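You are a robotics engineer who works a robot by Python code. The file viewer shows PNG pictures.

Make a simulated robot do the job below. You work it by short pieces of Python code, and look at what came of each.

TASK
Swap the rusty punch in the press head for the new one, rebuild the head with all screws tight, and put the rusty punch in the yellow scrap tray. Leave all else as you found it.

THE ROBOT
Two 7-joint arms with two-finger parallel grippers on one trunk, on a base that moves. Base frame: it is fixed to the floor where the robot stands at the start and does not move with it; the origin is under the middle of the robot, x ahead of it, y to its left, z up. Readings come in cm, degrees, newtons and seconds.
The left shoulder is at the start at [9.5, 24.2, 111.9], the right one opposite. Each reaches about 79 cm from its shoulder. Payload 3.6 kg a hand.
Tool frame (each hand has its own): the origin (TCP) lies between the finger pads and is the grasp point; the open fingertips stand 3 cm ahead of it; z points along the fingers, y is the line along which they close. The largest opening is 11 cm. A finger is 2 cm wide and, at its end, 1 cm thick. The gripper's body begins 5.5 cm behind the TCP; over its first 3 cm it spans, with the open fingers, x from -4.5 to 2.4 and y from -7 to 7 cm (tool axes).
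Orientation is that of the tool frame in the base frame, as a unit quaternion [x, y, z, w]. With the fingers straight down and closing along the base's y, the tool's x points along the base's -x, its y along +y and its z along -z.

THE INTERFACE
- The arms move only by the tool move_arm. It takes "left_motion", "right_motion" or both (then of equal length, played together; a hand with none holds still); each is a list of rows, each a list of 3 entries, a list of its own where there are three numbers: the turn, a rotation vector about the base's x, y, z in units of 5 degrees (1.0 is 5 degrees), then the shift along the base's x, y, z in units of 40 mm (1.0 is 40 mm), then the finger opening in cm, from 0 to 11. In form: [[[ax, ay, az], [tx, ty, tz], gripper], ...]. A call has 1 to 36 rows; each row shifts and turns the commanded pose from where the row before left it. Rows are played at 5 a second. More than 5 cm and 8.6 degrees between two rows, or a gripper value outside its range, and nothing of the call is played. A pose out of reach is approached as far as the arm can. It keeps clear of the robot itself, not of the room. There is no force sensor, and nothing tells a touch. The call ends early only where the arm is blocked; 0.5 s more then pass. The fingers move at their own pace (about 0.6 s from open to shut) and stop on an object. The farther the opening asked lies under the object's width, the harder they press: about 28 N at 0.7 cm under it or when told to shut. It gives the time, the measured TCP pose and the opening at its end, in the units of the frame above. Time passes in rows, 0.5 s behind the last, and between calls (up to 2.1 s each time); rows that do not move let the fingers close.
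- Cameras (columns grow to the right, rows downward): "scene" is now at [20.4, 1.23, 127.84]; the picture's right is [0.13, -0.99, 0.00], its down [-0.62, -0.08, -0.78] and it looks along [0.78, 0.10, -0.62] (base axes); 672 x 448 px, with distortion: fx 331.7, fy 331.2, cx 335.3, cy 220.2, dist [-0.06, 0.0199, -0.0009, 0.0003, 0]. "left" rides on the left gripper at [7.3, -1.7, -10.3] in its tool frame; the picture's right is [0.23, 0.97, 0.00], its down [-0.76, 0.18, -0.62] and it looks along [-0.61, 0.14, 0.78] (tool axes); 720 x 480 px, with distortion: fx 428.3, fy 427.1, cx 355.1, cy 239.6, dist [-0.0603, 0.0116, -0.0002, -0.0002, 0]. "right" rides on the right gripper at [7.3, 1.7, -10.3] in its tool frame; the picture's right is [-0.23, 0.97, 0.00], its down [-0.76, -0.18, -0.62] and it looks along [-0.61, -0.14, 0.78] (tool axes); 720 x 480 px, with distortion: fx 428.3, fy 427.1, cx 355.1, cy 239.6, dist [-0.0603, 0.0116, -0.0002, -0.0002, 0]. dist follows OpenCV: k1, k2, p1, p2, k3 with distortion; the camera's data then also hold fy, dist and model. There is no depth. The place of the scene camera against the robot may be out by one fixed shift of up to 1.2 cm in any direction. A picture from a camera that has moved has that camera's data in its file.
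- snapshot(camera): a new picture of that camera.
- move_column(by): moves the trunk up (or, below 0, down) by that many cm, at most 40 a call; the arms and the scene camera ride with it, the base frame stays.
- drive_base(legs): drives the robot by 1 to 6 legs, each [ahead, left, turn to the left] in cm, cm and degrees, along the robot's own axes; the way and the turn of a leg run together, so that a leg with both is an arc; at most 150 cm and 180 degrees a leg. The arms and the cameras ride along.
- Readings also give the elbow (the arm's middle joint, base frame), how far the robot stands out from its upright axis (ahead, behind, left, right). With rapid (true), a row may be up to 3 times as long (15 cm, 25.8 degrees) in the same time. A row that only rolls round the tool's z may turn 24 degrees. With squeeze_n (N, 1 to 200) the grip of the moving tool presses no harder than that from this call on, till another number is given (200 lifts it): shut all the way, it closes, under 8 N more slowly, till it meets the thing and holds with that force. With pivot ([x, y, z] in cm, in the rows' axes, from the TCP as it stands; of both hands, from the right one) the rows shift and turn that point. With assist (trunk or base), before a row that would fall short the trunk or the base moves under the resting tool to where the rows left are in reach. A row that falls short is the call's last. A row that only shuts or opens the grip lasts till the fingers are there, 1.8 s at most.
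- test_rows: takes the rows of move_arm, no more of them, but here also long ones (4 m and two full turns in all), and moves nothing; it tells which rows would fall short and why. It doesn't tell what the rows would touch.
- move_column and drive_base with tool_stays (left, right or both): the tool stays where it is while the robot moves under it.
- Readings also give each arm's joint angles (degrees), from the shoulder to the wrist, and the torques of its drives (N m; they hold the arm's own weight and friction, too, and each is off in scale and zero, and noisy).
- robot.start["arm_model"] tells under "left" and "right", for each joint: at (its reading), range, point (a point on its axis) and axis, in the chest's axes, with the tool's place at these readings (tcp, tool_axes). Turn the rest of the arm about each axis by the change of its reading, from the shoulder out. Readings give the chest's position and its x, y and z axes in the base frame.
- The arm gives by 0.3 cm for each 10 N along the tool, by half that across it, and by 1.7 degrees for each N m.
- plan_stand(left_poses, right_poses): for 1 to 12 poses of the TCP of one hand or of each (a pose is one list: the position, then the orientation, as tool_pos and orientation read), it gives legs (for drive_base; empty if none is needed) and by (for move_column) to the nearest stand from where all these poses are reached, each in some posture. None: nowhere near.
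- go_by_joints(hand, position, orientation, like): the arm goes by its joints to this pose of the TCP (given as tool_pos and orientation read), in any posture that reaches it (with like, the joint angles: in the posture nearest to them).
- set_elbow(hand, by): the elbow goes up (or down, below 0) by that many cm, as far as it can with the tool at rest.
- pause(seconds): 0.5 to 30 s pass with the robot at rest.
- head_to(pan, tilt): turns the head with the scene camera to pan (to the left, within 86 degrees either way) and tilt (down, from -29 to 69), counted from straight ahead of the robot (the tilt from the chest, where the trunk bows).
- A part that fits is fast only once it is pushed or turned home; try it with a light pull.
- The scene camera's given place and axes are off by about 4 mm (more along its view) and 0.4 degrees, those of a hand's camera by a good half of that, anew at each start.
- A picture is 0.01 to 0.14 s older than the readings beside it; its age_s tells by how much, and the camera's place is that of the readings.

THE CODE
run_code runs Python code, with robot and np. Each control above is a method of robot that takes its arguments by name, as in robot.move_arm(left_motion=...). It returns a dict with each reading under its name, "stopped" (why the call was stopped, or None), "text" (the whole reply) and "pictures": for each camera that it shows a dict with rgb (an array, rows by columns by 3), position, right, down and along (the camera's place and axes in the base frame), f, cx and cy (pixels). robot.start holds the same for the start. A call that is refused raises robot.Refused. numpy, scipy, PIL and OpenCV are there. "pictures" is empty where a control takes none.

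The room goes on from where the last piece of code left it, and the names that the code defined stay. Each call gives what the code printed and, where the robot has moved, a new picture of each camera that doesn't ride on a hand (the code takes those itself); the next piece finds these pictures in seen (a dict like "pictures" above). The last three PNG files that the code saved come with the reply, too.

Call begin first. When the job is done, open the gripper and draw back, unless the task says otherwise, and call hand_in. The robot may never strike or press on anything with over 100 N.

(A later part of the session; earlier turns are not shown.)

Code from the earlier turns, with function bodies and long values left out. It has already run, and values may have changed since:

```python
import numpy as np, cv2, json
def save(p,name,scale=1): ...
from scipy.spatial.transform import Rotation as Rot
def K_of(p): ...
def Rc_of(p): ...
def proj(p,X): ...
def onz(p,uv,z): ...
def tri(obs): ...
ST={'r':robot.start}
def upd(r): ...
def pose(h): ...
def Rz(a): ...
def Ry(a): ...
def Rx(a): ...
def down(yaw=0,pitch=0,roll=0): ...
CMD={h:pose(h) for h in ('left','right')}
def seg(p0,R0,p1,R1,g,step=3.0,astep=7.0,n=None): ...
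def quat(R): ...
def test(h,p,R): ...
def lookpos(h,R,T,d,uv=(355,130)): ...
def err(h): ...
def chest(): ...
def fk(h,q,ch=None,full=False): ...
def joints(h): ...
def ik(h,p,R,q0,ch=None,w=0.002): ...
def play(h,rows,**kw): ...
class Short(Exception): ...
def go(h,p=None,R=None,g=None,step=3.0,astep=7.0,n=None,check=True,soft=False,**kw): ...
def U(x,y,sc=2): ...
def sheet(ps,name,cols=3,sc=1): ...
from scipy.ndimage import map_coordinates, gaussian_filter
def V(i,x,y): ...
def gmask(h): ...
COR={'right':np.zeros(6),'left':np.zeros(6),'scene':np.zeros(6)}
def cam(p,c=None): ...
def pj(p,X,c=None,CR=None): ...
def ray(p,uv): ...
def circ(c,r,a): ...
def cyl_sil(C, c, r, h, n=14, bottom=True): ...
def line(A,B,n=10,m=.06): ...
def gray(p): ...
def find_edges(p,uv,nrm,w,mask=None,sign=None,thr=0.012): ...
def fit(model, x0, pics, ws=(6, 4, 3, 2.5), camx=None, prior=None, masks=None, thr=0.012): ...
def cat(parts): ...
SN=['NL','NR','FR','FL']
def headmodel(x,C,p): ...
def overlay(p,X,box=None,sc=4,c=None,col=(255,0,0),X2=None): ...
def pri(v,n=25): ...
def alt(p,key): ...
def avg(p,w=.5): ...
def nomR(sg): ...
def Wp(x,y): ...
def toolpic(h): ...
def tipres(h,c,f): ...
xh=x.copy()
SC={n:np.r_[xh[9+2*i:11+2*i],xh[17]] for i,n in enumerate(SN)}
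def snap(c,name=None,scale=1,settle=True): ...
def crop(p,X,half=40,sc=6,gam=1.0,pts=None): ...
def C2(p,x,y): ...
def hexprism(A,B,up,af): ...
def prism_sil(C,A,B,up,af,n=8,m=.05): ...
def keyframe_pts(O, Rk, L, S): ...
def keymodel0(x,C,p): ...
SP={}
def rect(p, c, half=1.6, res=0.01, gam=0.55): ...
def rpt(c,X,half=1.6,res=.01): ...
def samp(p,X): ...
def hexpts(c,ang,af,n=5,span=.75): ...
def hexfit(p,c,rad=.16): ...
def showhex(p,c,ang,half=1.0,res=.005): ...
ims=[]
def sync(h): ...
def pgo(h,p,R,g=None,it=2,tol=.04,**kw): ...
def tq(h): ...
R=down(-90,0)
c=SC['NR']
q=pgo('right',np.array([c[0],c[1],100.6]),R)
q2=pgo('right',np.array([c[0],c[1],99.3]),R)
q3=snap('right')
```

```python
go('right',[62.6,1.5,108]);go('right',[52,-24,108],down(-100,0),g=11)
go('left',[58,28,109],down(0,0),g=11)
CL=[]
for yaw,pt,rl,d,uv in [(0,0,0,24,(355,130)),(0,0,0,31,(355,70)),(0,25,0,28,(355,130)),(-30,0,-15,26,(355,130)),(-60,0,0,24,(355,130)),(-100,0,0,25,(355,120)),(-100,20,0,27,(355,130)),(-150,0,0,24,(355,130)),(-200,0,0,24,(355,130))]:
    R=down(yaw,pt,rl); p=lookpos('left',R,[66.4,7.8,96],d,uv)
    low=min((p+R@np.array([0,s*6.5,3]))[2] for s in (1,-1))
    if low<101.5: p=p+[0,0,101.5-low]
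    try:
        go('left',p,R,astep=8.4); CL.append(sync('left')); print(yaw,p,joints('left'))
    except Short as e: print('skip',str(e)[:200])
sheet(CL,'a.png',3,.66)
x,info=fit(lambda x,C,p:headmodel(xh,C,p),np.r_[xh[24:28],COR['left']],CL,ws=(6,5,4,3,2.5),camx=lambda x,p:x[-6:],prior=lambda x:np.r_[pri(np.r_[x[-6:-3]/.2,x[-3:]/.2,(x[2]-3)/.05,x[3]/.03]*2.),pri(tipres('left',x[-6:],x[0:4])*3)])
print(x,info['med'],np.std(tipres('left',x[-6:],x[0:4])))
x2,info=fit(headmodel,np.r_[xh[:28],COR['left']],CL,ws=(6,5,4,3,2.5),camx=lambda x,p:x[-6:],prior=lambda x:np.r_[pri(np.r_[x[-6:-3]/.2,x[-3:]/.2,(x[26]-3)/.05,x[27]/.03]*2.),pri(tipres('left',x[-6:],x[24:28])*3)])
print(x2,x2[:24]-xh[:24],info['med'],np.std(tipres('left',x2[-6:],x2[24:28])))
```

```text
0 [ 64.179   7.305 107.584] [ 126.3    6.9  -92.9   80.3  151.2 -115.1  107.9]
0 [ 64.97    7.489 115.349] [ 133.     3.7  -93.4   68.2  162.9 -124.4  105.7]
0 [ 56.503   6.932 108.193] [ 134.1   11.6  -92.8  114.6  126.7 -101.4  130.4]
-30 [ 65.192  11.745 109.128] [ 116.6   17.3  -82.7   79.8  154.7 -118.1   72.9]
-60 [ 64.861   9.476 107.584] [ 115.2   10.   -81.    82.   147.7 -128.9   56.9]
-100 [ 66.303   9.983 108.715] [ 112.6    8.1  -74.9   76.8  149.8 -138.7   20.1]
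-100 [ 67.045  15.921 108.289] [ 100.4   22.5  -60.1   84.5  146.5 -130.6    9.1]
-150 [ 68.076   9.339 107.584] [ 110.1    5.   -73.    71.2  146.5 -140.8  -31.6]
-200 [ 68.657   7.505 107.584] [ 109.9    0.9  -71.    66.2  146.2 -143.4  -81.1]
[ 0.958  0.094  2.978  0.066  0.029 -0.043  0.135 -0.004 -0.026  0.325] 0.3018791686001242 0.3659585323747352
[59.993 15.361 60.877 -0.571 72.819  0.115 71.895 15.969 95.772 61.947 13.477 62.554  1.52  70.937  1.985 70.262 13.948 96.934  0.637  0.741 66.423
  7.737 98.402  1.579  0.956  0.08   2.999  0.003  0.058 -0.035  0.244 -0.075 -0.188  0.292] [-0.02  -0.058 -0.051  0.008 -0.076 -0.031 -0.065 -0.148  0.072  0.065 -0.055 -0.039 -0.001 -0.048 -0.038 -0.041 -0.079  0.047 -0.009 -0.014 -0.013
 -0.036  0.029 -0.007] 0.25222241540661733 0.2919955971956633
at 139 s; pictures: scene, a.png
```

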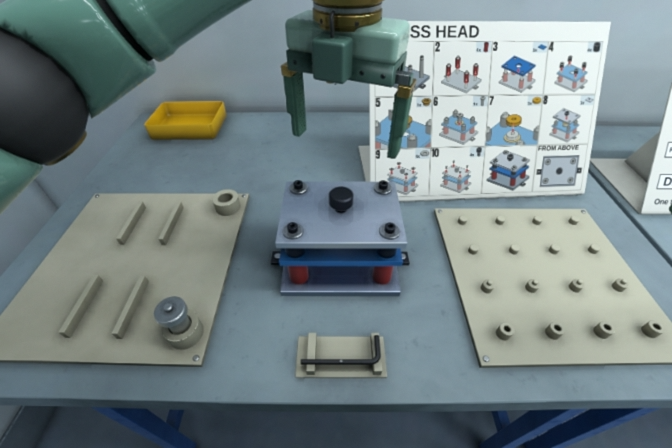

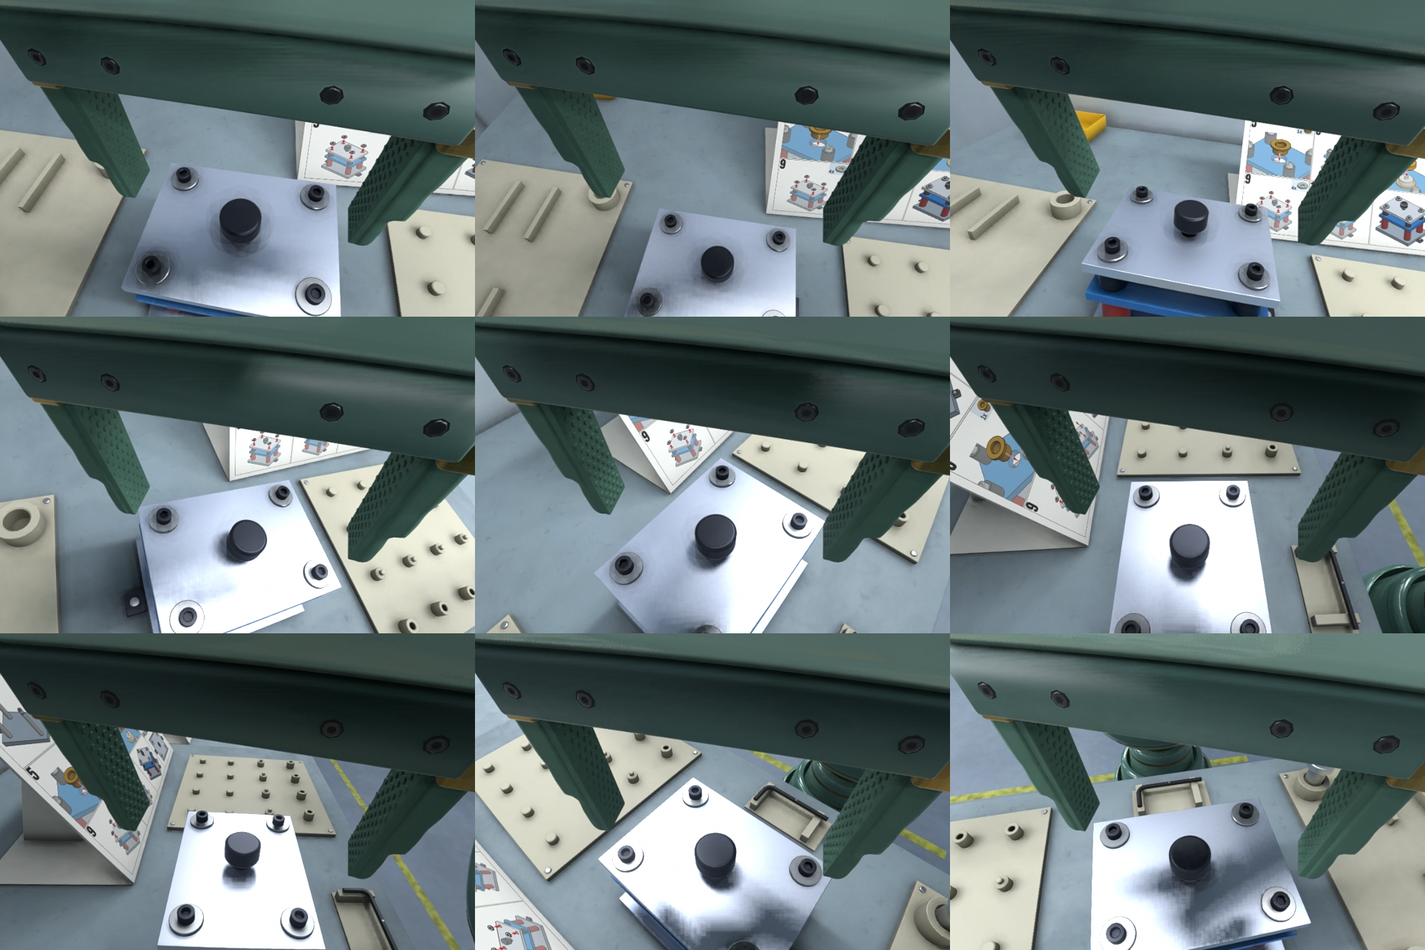

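```python
COR['left']=(x[-6:]+x2[-6:])/2
def kframe(kx,kz):
    kx=np.array(kx,float);kx/=np.linalg.norm(kx);kz=np.array(kz,float);kz-=kx*(kx@kz);kz/=np.linalg.norm(kz);return np.c_[kx,np.cross(kz,kx),kz]
GL=(np.array([1.9,2.3,0]),np.array([[1,0,0],[0,0,1],[0,-1,0.]]).T)   # left tool in key frame
GRK=(np.array([4.25,0,-2.3]),np.array([[-1,0,0],[0,-1,0],[0,0,1.]]).T)
def tool_for(O,Rk,G): return O+Rk@G[0],Rk@G[1]
OH=np.array([58,8,108.]);RH=Rz(4)@kframe([-1,0,0],[0,1,-1])
pl,Rl=tool_for(OH,RH,GL);pr,Rr=tool_for(OH,RH,GRK);print(pl,pr,np.linalg.det(Rl),np.linalg.det(Rr))
go('left',[62,16,110],down(-100,0),astep=8.4,g=0.7)
go('left',[57,16,111],down(0,0),astep=8.4)
go('left',pl,Rl);print(joints('left'))
go('right',[54,-12,112],down(-176,0),g=2.5,astep=8.4)
go('right',pr-5*Rr[:,2],Rr);print(joints('right'))
print(test('right',pr,Rr))
r=upd(robot.head_to(pan=0,tilt=30))
```

```text
[ 55.991   9.49  109.626] [ 53.874   6.081 109.626] 1.0 1.0
[128.5  40.6 -98.4 120.2 137.9 -51.5  85.6]
[116.1  48.1 -74.2 123.4 -79.3  73.1  58.3]
every row is in reach
at 152 s; pictures: scene
```

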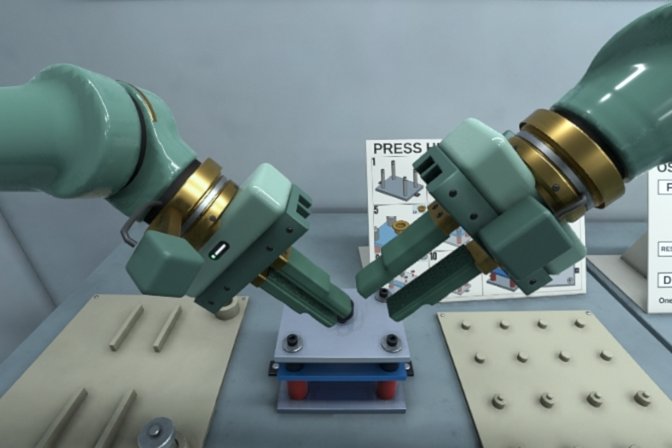

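```python
go('right',pr-14*Rr[:,2],Rr)
a=np.radians(3.35);OK0=np.array([49.74,2.49,87.2]);RK0=kframe([-np.sin(a),np.cos(a),0],[np.cos(a),np.sin(a),0])
pk,Rk_=tool_for(OK0,RK0,GL);print(pk)
go('right',[52,-22,116])
go('left',[52,8,108],down(0,0),g=3.0)
go('left',pk+[0,0,14],Rk_,astep=8.4)
go('left',pk+[0,0,5],Rk_);q=sync('left')
q1=pgo('left',pk+[0,0,2],Rk_);print(joints('left'))
xk2,info=fit(keymodel0,np.r_[OK0,3.35,.6],[q1,q],ws=(4,3,2),prior=lambda x:pri([(x[2]-87.2)/.01,(x[4]-.6)/.01]),masks=[None,None]);print(xk2,info['med'],q1['tp'])
sheet([crop(p,OK0+RK0[:,0]*3,120,3,.6,keymodel0(xk2,cam(p)[0],p)[0]) for p in (q,q1)],'a.png',2)
r=upd(robot.head_to(pan=0,tilt=45))
```

```text
[49.629  4.387 89.5  ]
[107.3   6.1 -97.7 114.1 121.9 -97.4  46.3]
[49.787  2.484 87.2    3.139  0.604] 0.08058128540810783 [49.77   4.446 91.441]
at 165 s; pictures: scene, a.png
```

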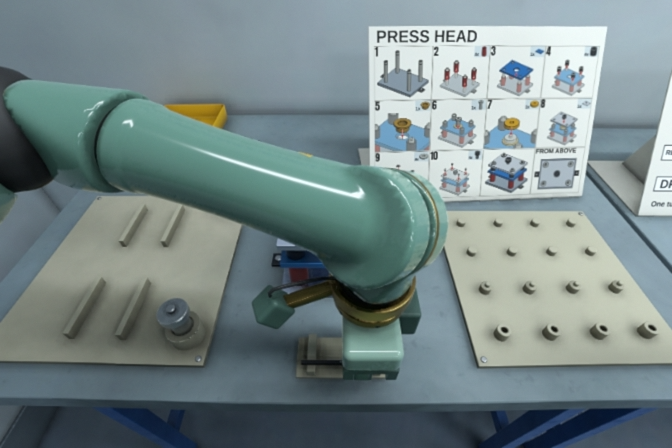

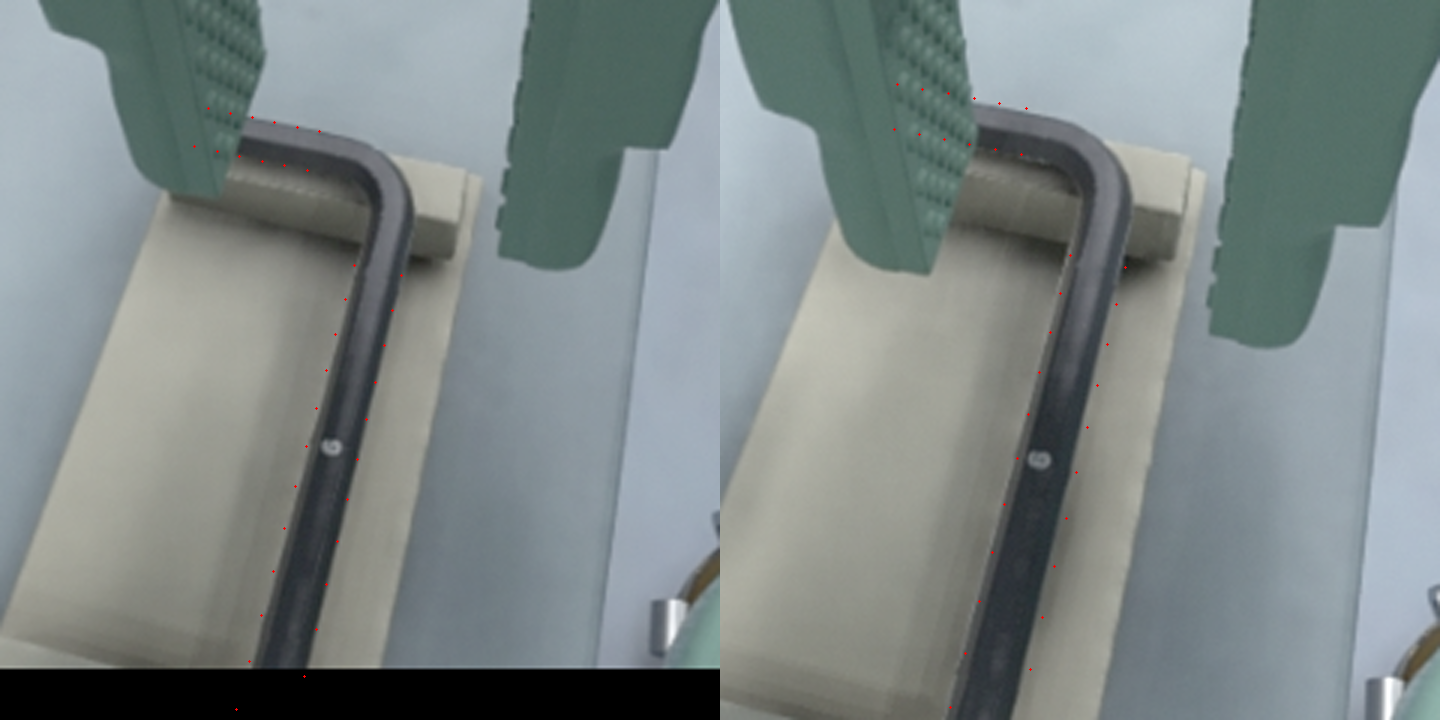

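```python
CMD['left']=(q1['tp'],q1['tR'])
go('left',pk+[0.02,0.02,0],Rk_,g=1.6,step=.7)
q2=snap('left')
go('left',g=0,n=1,squeeze_n=15);print(ST['r']['left_width'])
q3=snap('left')
go('left',pk+[0,0,3],step=.7);print(ST['r']['left_width'])
q4=snap('left')
sheet([crop(p,p['tp']+p['tR']@[1.5,0,2.3],110,3,.6) for p in (q2,q3,q4)],'a.png',3,.9)
```

```text
0.62
0.62
at 170 s; pictures: scene, a.png
```

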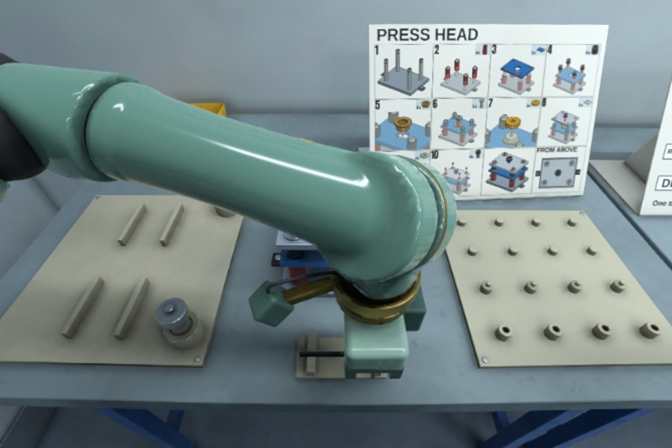

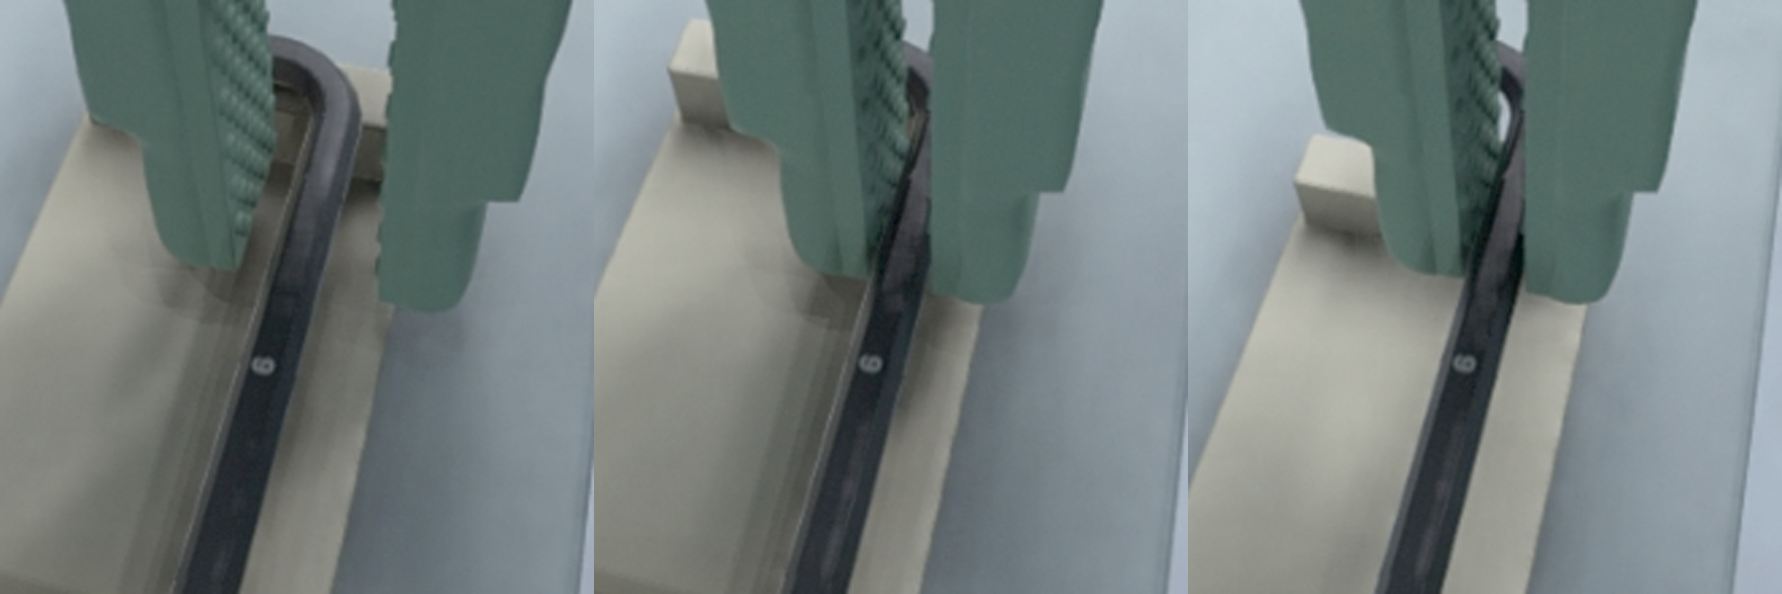

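```python
go('left',pk+[0,3,19],step=2.5)
go('left',[54,9,110],down(0,0),astep=8)
q=pgo('left',pl,Rl)
go('right',pr-12*Rr[:,2],Rr,g=3.5)
go('right',pr-5*Rr[:,2],Rr);qr=sync('right');ql=snap('left')
def keypts(C,O,Rk,af=.6):
    A,B,A2,B2=keyframe_pts(O,Rk,9,3.2);return cat([(prism_sil(C,A,B,Rk[:,1],af,14),0),(prism_sil(C,A2,B2,Rk[:,1],af,6),0)])
sheet([crop(p,OH+RH@[2.5,0,1],150,3,.6,keypts(cam(p)[0],OH,RH)[0]) for p in (qr,ql)],'a.png',2)
r=upd(robot.head_to(pan=0,tilt=30))
```

```text
at 185 s; pictures: scene, a.png
```

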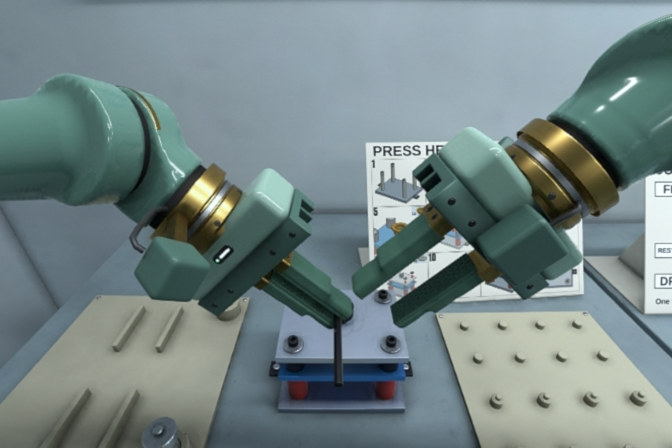

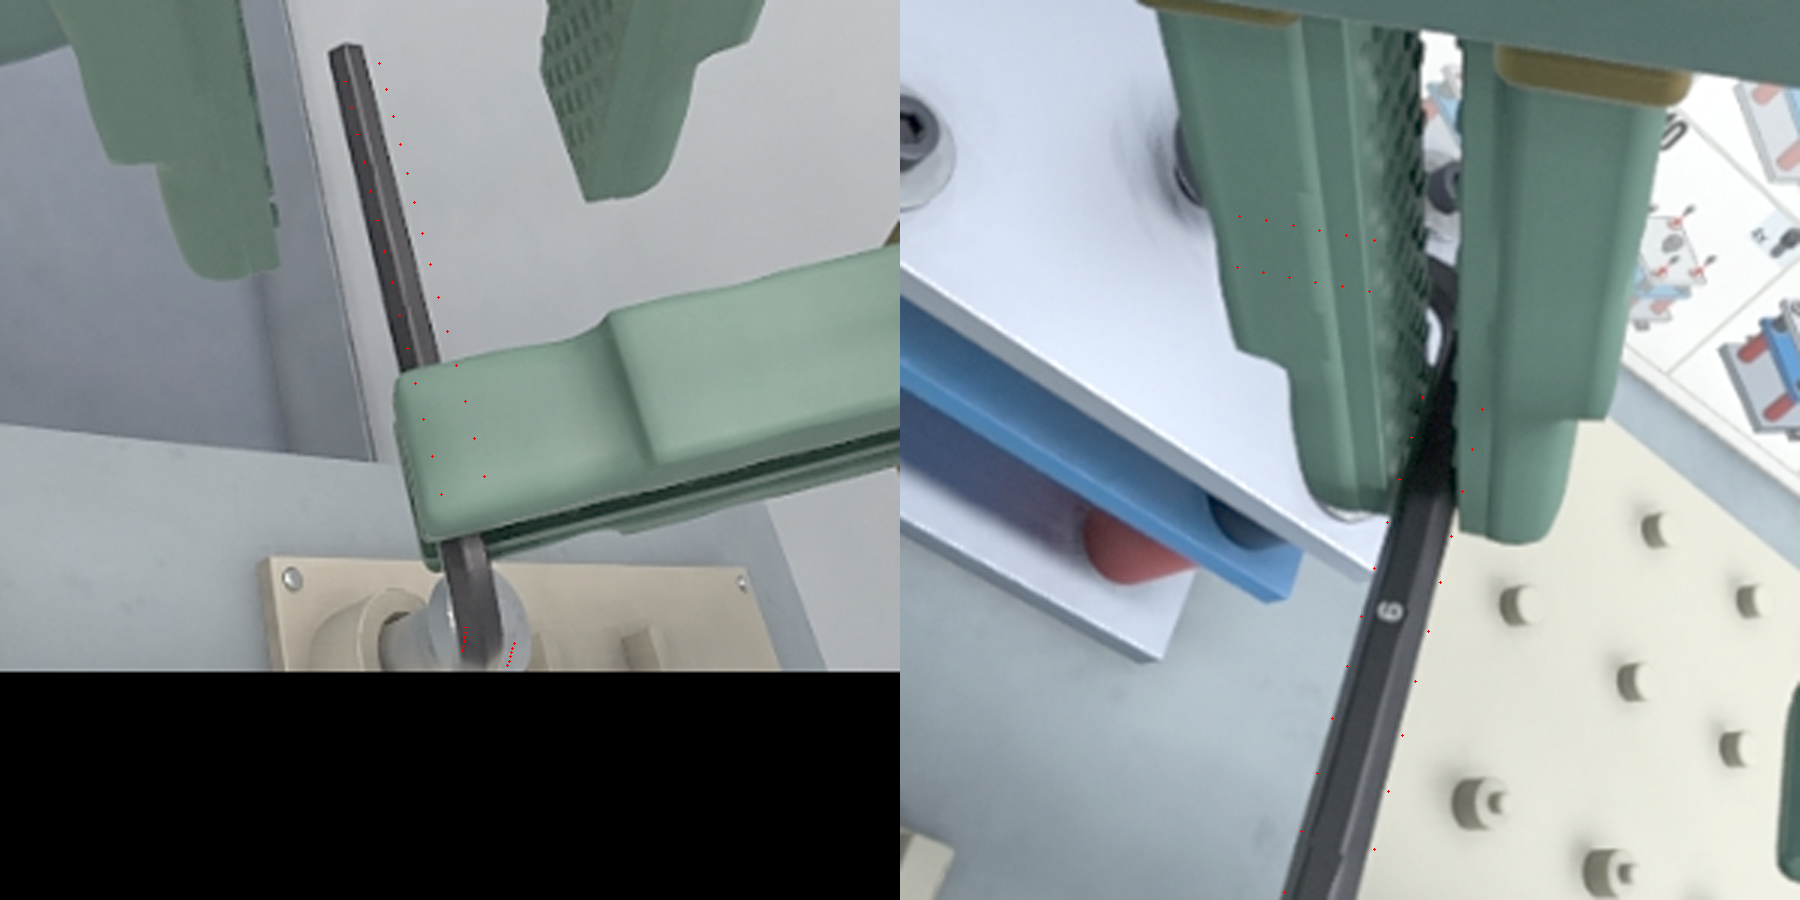

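```python
def handmask(p,hands=None,dil=5):
    H,W=p['rgb'].shape[:2];m=np.zeros((H,W),np.uint8);C,Rc=cam(p)
    for h in hands or ('left','right'):
        tp,tR=(p['tp'],p['tR']) if h==p['cam'] else p['all'][h]
        w=p['ws'][h] if 'ws' in p else ST['r'][h+'_width']
        boxes=[((-2.5,2.5),(-6.3,6.3),(-8,-5.3))]
        for s in (1,-1):
            boxes+=[((-1,1),(s*w/2,s*(w/2+1.1)),(1,3.02)),((-1.1,1.1),(s*w/2,s*(w/2+1.6)),(-2,1.4)),((-1.3,1.3),(s*w/2,s*(w/2+2.1)),(-5.5,-2))]
        for b in boxes:
            X=tp+np.array([[x,y,z] for x in b[0] for y in b[1] for z in b[2]])@tR.T;Y=(X-C)@Rc
            if (Y[:,2]<.5).any(): continue
            n=Y[:,:2]/Y[:,2:];r2=np.minimum((n**2).sum(1),1.2);n=n*(1+p['dist'][0]*r2+p['dist'][1]*r2*r2)[:,None]
            uv=np.c_[p['f']*n[:,0]+p['cx'],p['fy']*n[:,1]+p['cy']];cv2.fillConvexPoly(m,cv2.convexHull(uv.round().astype(np.int32)),1)
    return cv2.dilate(m,np.ones((dil,dil),np.uint8))>0
_snap0=snap
def snap(c,*a,**k):
    p=_snap0(c,*a,**k);p['ws']={h:ST['r'][h+'_width'] for h in ('left','right')};return p
def fitkey(pics,O,Rk,sp=(.2,.2,.2),sr=(3,3,3),ws=(8,6,4,3,2),show=None):
    def KP_(x): return O+Rk@x[:3],Rk@Rot.from_rotvec(x[3:6],degrees=True).as_matrix()
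    x,info=fit(lambda x,C,p:keypts(C,*KP_(x)),np.zeros(6),pics,ws=ws,prior=lambda x:pri(np.r_[x[:3]/sp,x[3:6]/sr]*.4),masks=[handmask(p) for p in pics])
    print('key fit',x,'med',round(info['med'],2),[int(o[2].sum()) for o in info['obs']])
    return KP_(x)
O1,R1=fitkey([qr,ql],OH+RH@[0,-.15,0],RH@Rz(-1.3))
sheet([crop(p,OH+RH@[2.5,0,1],150,3,.6,keypts(cam(p)[0],O1,R1)[0]) for p in (qr,ql)],'a.png',2)
```

```text
key fit [ 0.129 -0.027  0.021 -2.343 -0.332  1.15 ] med 0.03 [32, 16]
at 185 s; pictures: a.png
```

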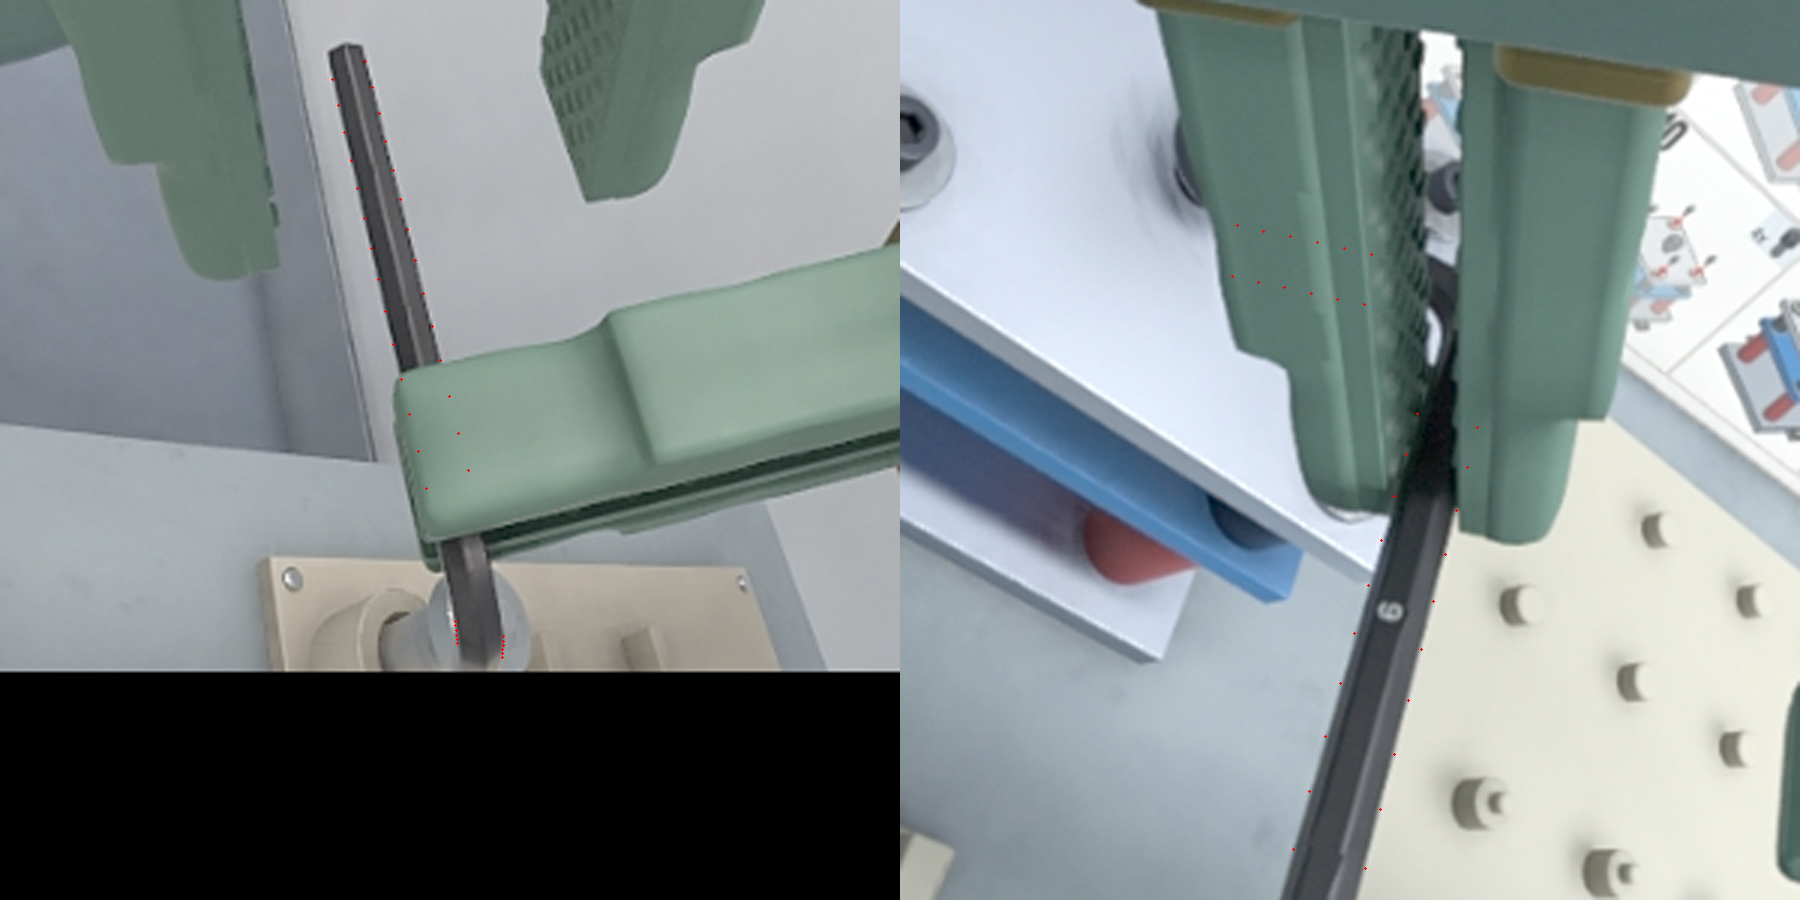

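```python
R1b=RH@Rz(-.5);O1b=O1-RH[:,0]*.08
pr2,Rr2=tool_for(O1b,R1b,GRK)
qr=pgo('right',pr2-2.5*Rr2[:,2],Rr2,g=2.0)
ql=snap('left')
O2,R2=fitkey([qr,ql],O1b,R1b)
print('left fingers in right tool frame',qr['tR'].T@(ql['tp']-qr['tp']))
sheet([crop(p,OH+RH@[2.5,0,0],130,3,.6,keypts(cam(p)[0],O2,R2)[0]) for p in (qr,ql)],'a.png',2)
```

```text
key fit [ 0.131  0.099 -0.059  0.094 -0.737  0.681] med 0.02 [25, 16]
left fingers in right tool frame [ 2.475 -2.502  4.891]
at 189 s; pictures: scene, a.png
```

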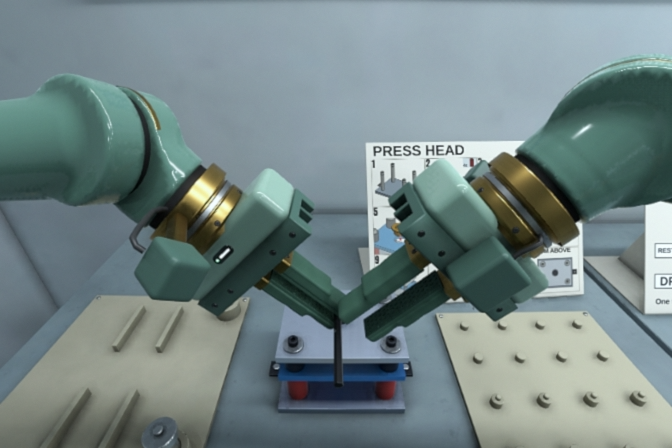

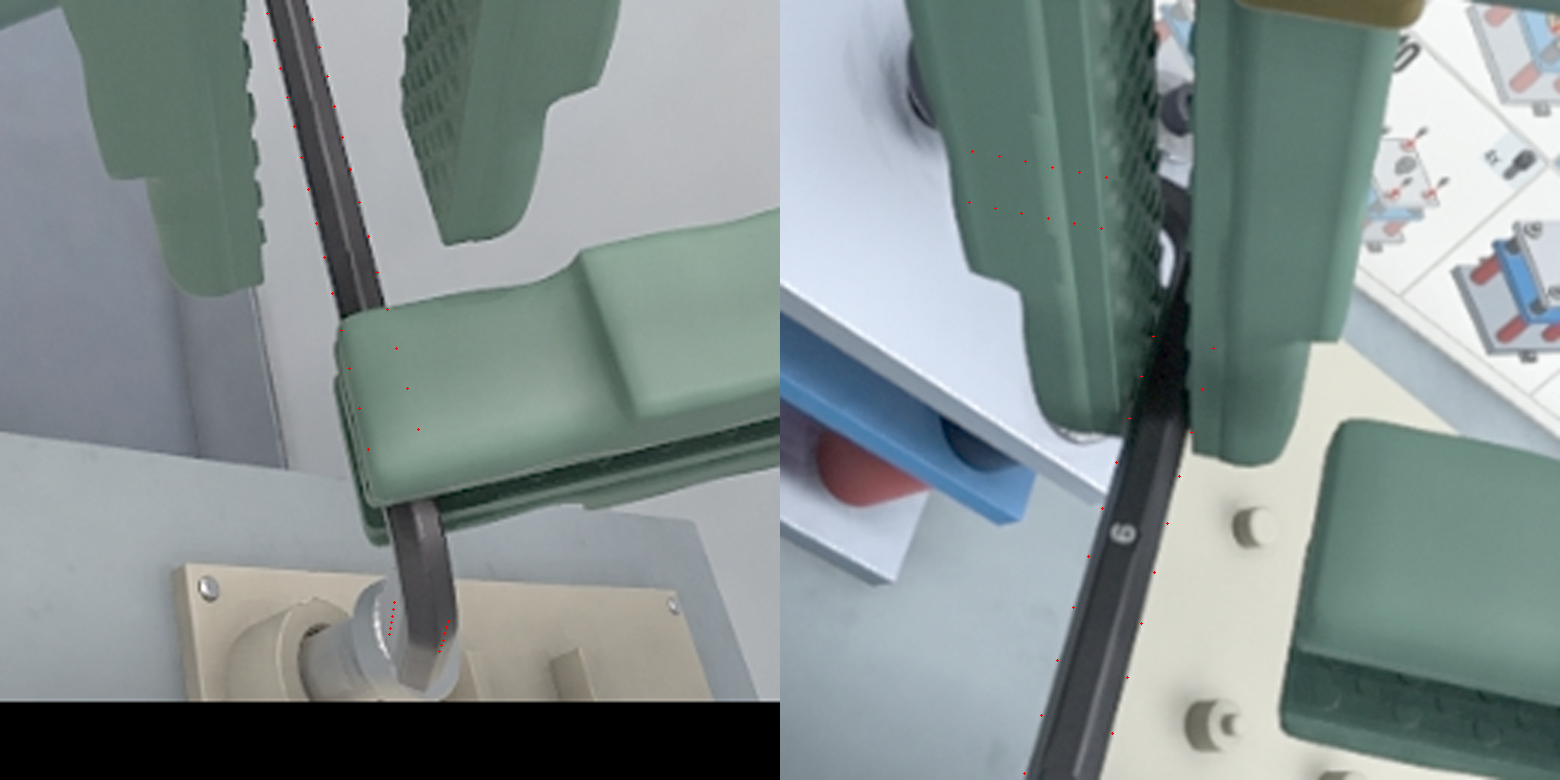

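```python
g=qr['tR'].T@(O2+R2[:,0]*4.25-qr['tp']);print(g)
CMD['right']=(qr['tp'],qr['tR'])
go('right',qr['tp']+qr['tR']@[0.05,g[1],g[2]-2.25],Rr2,step=.7)
qr=snap('right');ql=snap('left')
sheet([crop(p,OH+RH@[2.5,0,0],130,3,.6,keypts(cam(p)[0],O2,R2)[0]) for p in (qr,ql)],'a.png',2)
print('left fingers in right tool frame',qr['tR'].T@(ql['tp']-qr['tp']))
go('right',g=0,n=1,squeeze_n=200);print(ST['r']['right_width'],ST['r']['left_width'])
qr=snap('right');ql=snap('left')
sheet([crop(p,OH+RH@[2.5,0,0],130,3,.6) for p in (qr,ql)],'b.png',2)
```

```text
[-0.111 -0.179  4.865]
left fingers in right tool frame [ 2.439 -2.426  2.378]
0.5 0.62
at 193 s; pictures: scene, a.png, b.png
```

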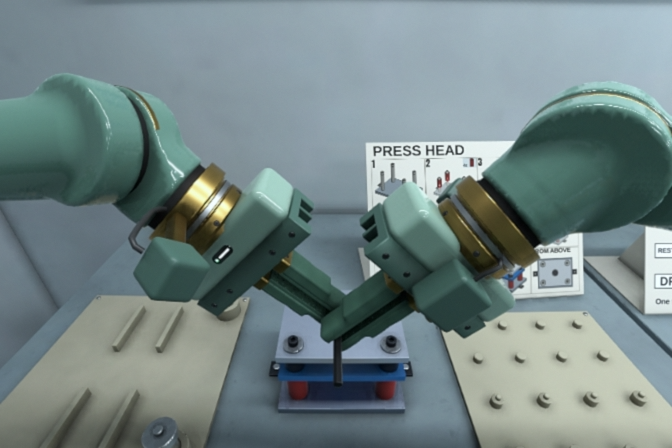

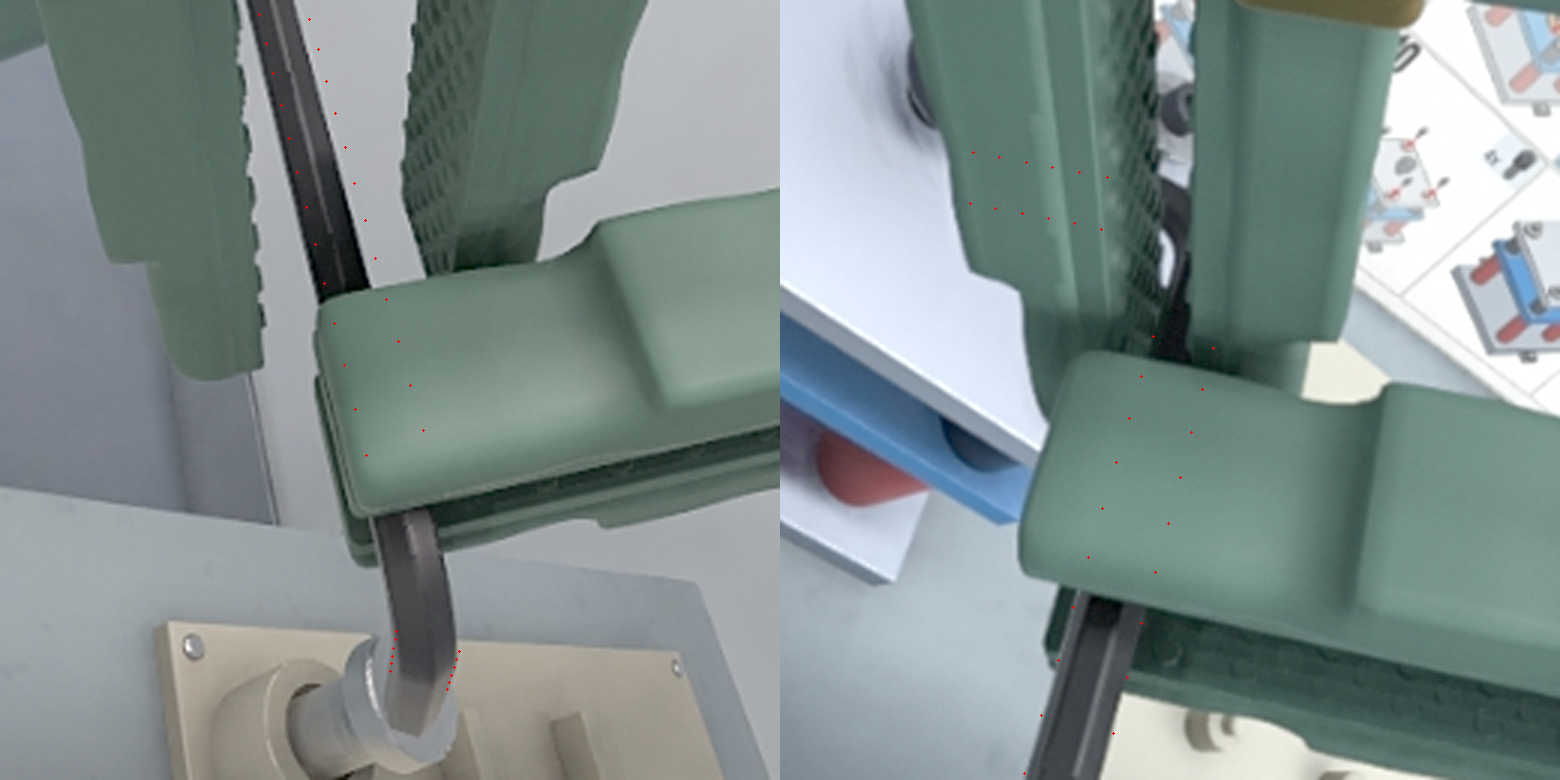

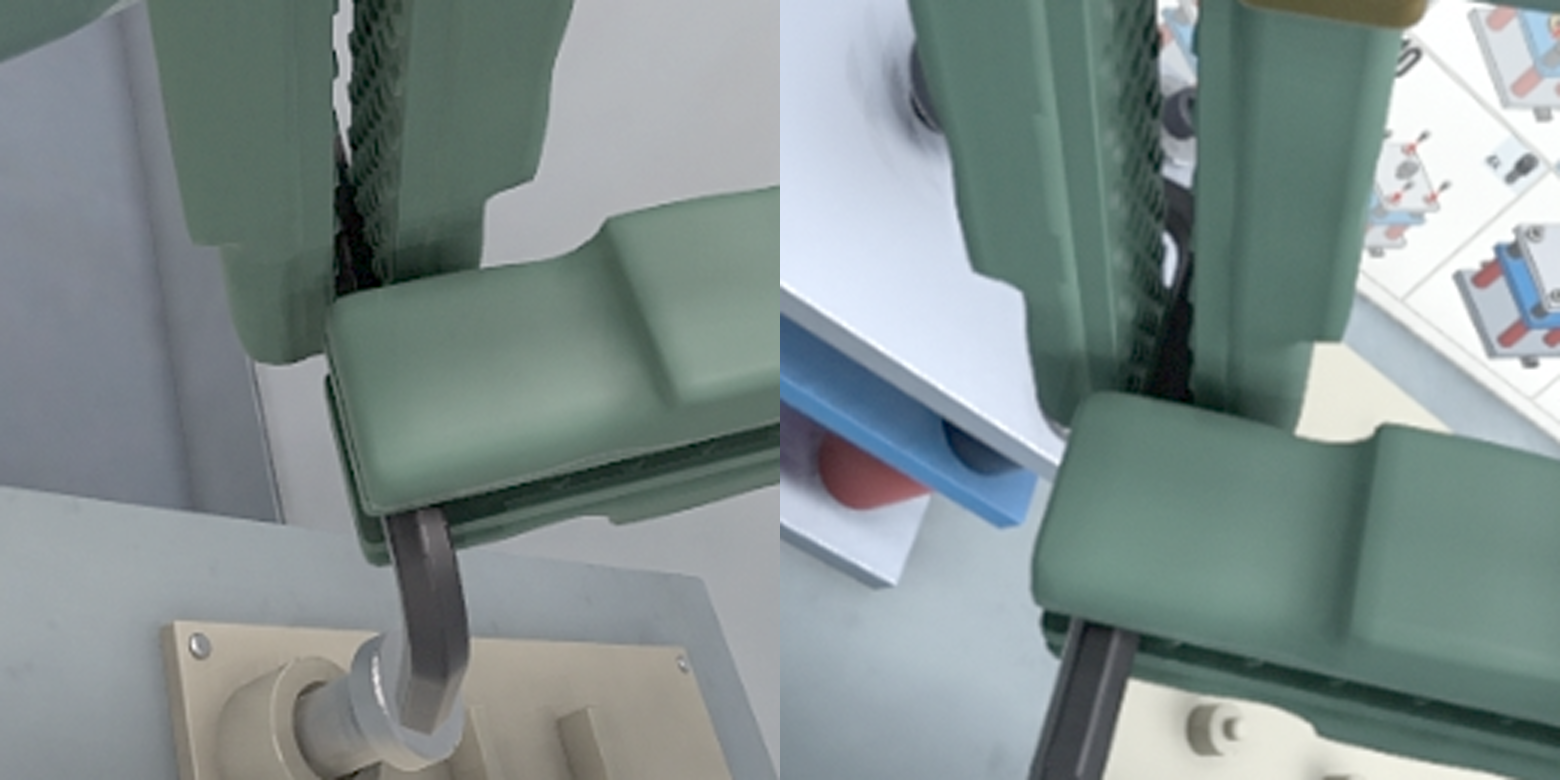

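```python
go('left',g=2.0,n=3)
go('left',CMD['left'][0]-4*CMD['left'][1][:,2],step=1)
go('left',CMD['left'][0]-2*CMD['left'][1][:,2],g=11,step=1)
qr=sync('right');ql=sync('left');print(ST['r']['right_width'])
def key_from_tool(tp,tR,G): Rk=tR@G[1].T;return tp-Rk@G[0],Rk
O3,R3=key_from_tool(qr['tp'],qr['tR'],GRK)
O4,R4=fitkey([qr,ql],O3,R3)
sheet([crop(p,OH+RH@[2.5,0,0],130,3,.6,keypts(cam(p)[0],O4,R4)[0]) for p in (qr,ql)],'a.png',2)
```

```text
0.5
key fit [-0.083  0.016 -0.037  0.361 -0.737 -0.218] med 0.01 [18, 21]
at 197 s; pictures: scene, a.png
```

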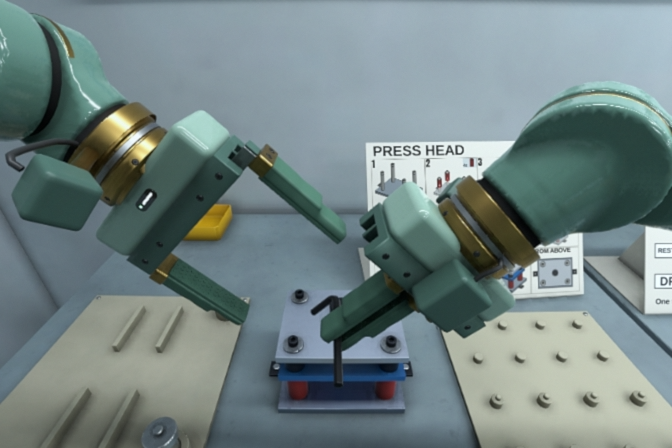

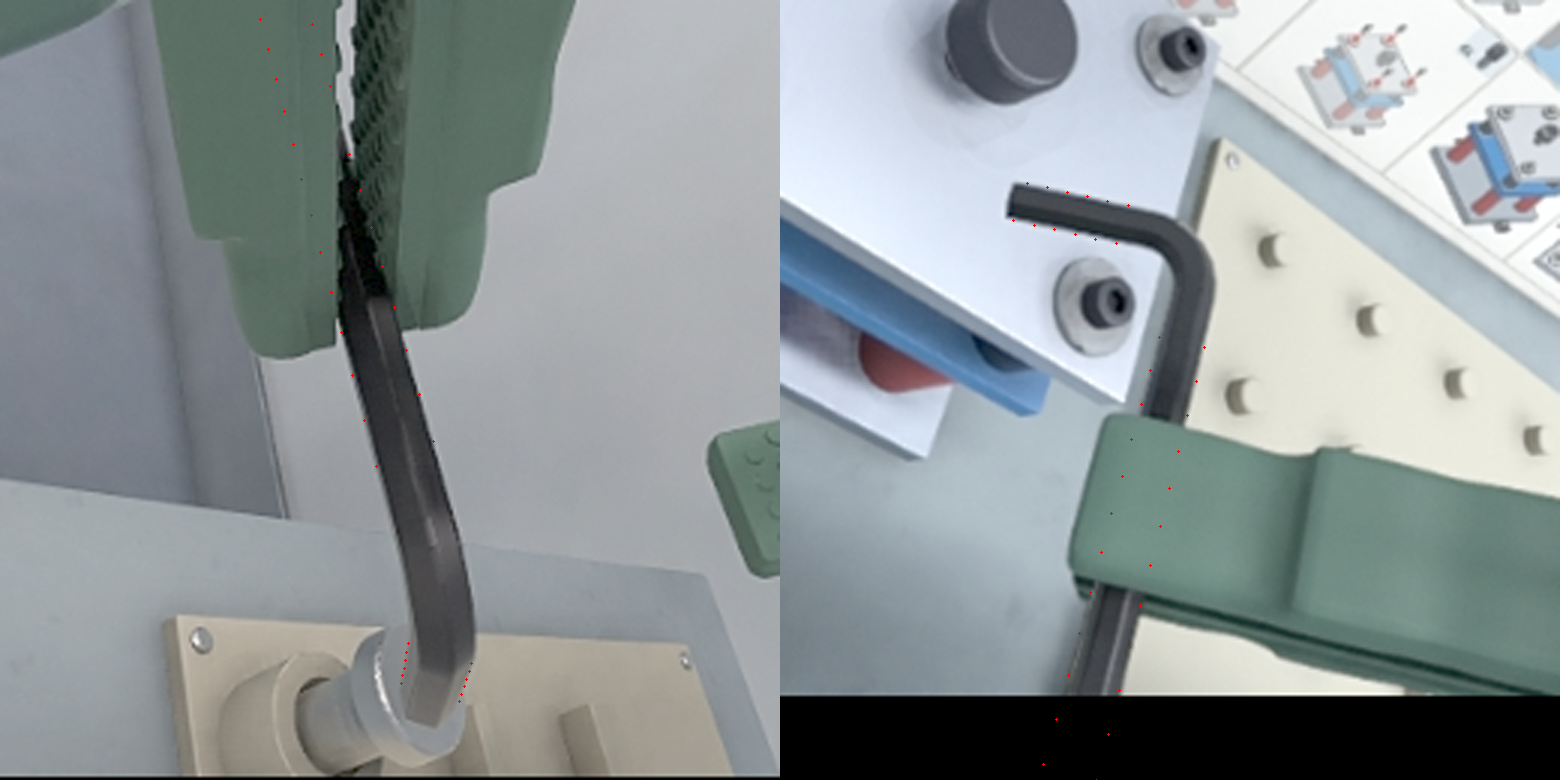

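```python
def tip_sil(C,O,Rk,S,af=.6,n=3):
    r=af/np.sqrt(3);T=O+Rk[:,2]*S;X=[];Tn=[]
    endvis=(C-T)@Rk[:,2]>0
    for k in range(6):
        a0,a1=np.radians([60*k,60*k+60]);A=T+r*(np.cos(a0)*Rk[:,0]+np.sin(a0)*Rk[:,1]);B=T+r*(np.cos(a1)*Rk[:,0]+np.sin(a1)*Rk[:,1])
        nr=(A+B)/2-T;nr/=np.linalg.norm(nr);v=(C-T)/np.linalg.norm(C-T);hv=v-Rk[:,2]*(v@Rk[:,2]);hv/=np.linalg.norm(hv)
        l=line(A,B,n,.25);X.append(l[0]);Tn.append(l[1]);Tn[-1]=Tn[-1]
        X[-1]=(X[-1],(nr@hv)*(-1 if endvis else 1))
    o=np.argsort([-x[1] for x in X])[:2];o=sorted(o)
    return np.vstack([X[i][0] for i in o]),np.vstack([Tn[i] for i in o])
SL=3.3
def keypts(C,O,Rk,af=.6,S=None):
    S=S or SL;A,B,A2,B2=keyframe_pts(O,Rk,9,S);return cat([(prism_sil(C,A,B,Rk[:,1],af,20),0),(prism_sil(C,A2,B2,Rk[:,1],af,8),0),(tip_sil(C,O,Rk,S),0)])
KO=qr['tR'].T@(O4-qr['tp']);KR=qr['tR'].T@R4;print(KO,KR)   # key in the right tool frame
def tip_t(): return KO+KR[:,2]*SL
def keypose(tip,yaw):
    Rk=down(yaw)@GRK[1].T;R=Rk@KR.T;return np.array(tip)-R@tip_t(),R
go('left',[58,30,112],down(-40,20),astep=8.4)
p,R=keypose(SC['NR']+[0,0,6],-116.6);go('right',p,R)
p,R=keypose(SC['NR']+[0,0,1.2],-116.6);go('right',p,R,step=1.5)
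def watch(T,yaw=-90,pitch=42,d=25):
    R=down(yaw,pitch);return lookpos('left',R,T,d,(355,110)),R
pw,Rw=watch(SC['NR']+[0,0,.5],yaw=-65);print(pw)
go('left',pw+[0,4,3],Rw);go('left',pw,Rw);print(joints('left'),joints('right'))
qr=sync('right');ql=sync('left')
O5,R5=qr['tp']+qr['tR']@KO,qr['tR']@KR
sheet([crop(p,O5+R5@[1,0,2.5],75,5,.6,keypts(cam(p)[0],O5,R5)[0]) for p in (qr,ql)],'a.png',2)
r=upd(robot.head_to(pan=0,tilt=38))
```

```text
[ 4.333 -0.016  2.263] [[-1.    -0.004  0.013]
 [ 0.004 -1.     0.006]
 [ 0.013  0.006  1.   ]]
[ 58.096  10.313 105.886]
[109.1  40.  -80.3 126.6 106.5 -68.5  40.6] [ 127.    31.1  -99.5  108.3 -102.2  106.5  -18. ]
at 208 s; pictures: scene, a.png
```

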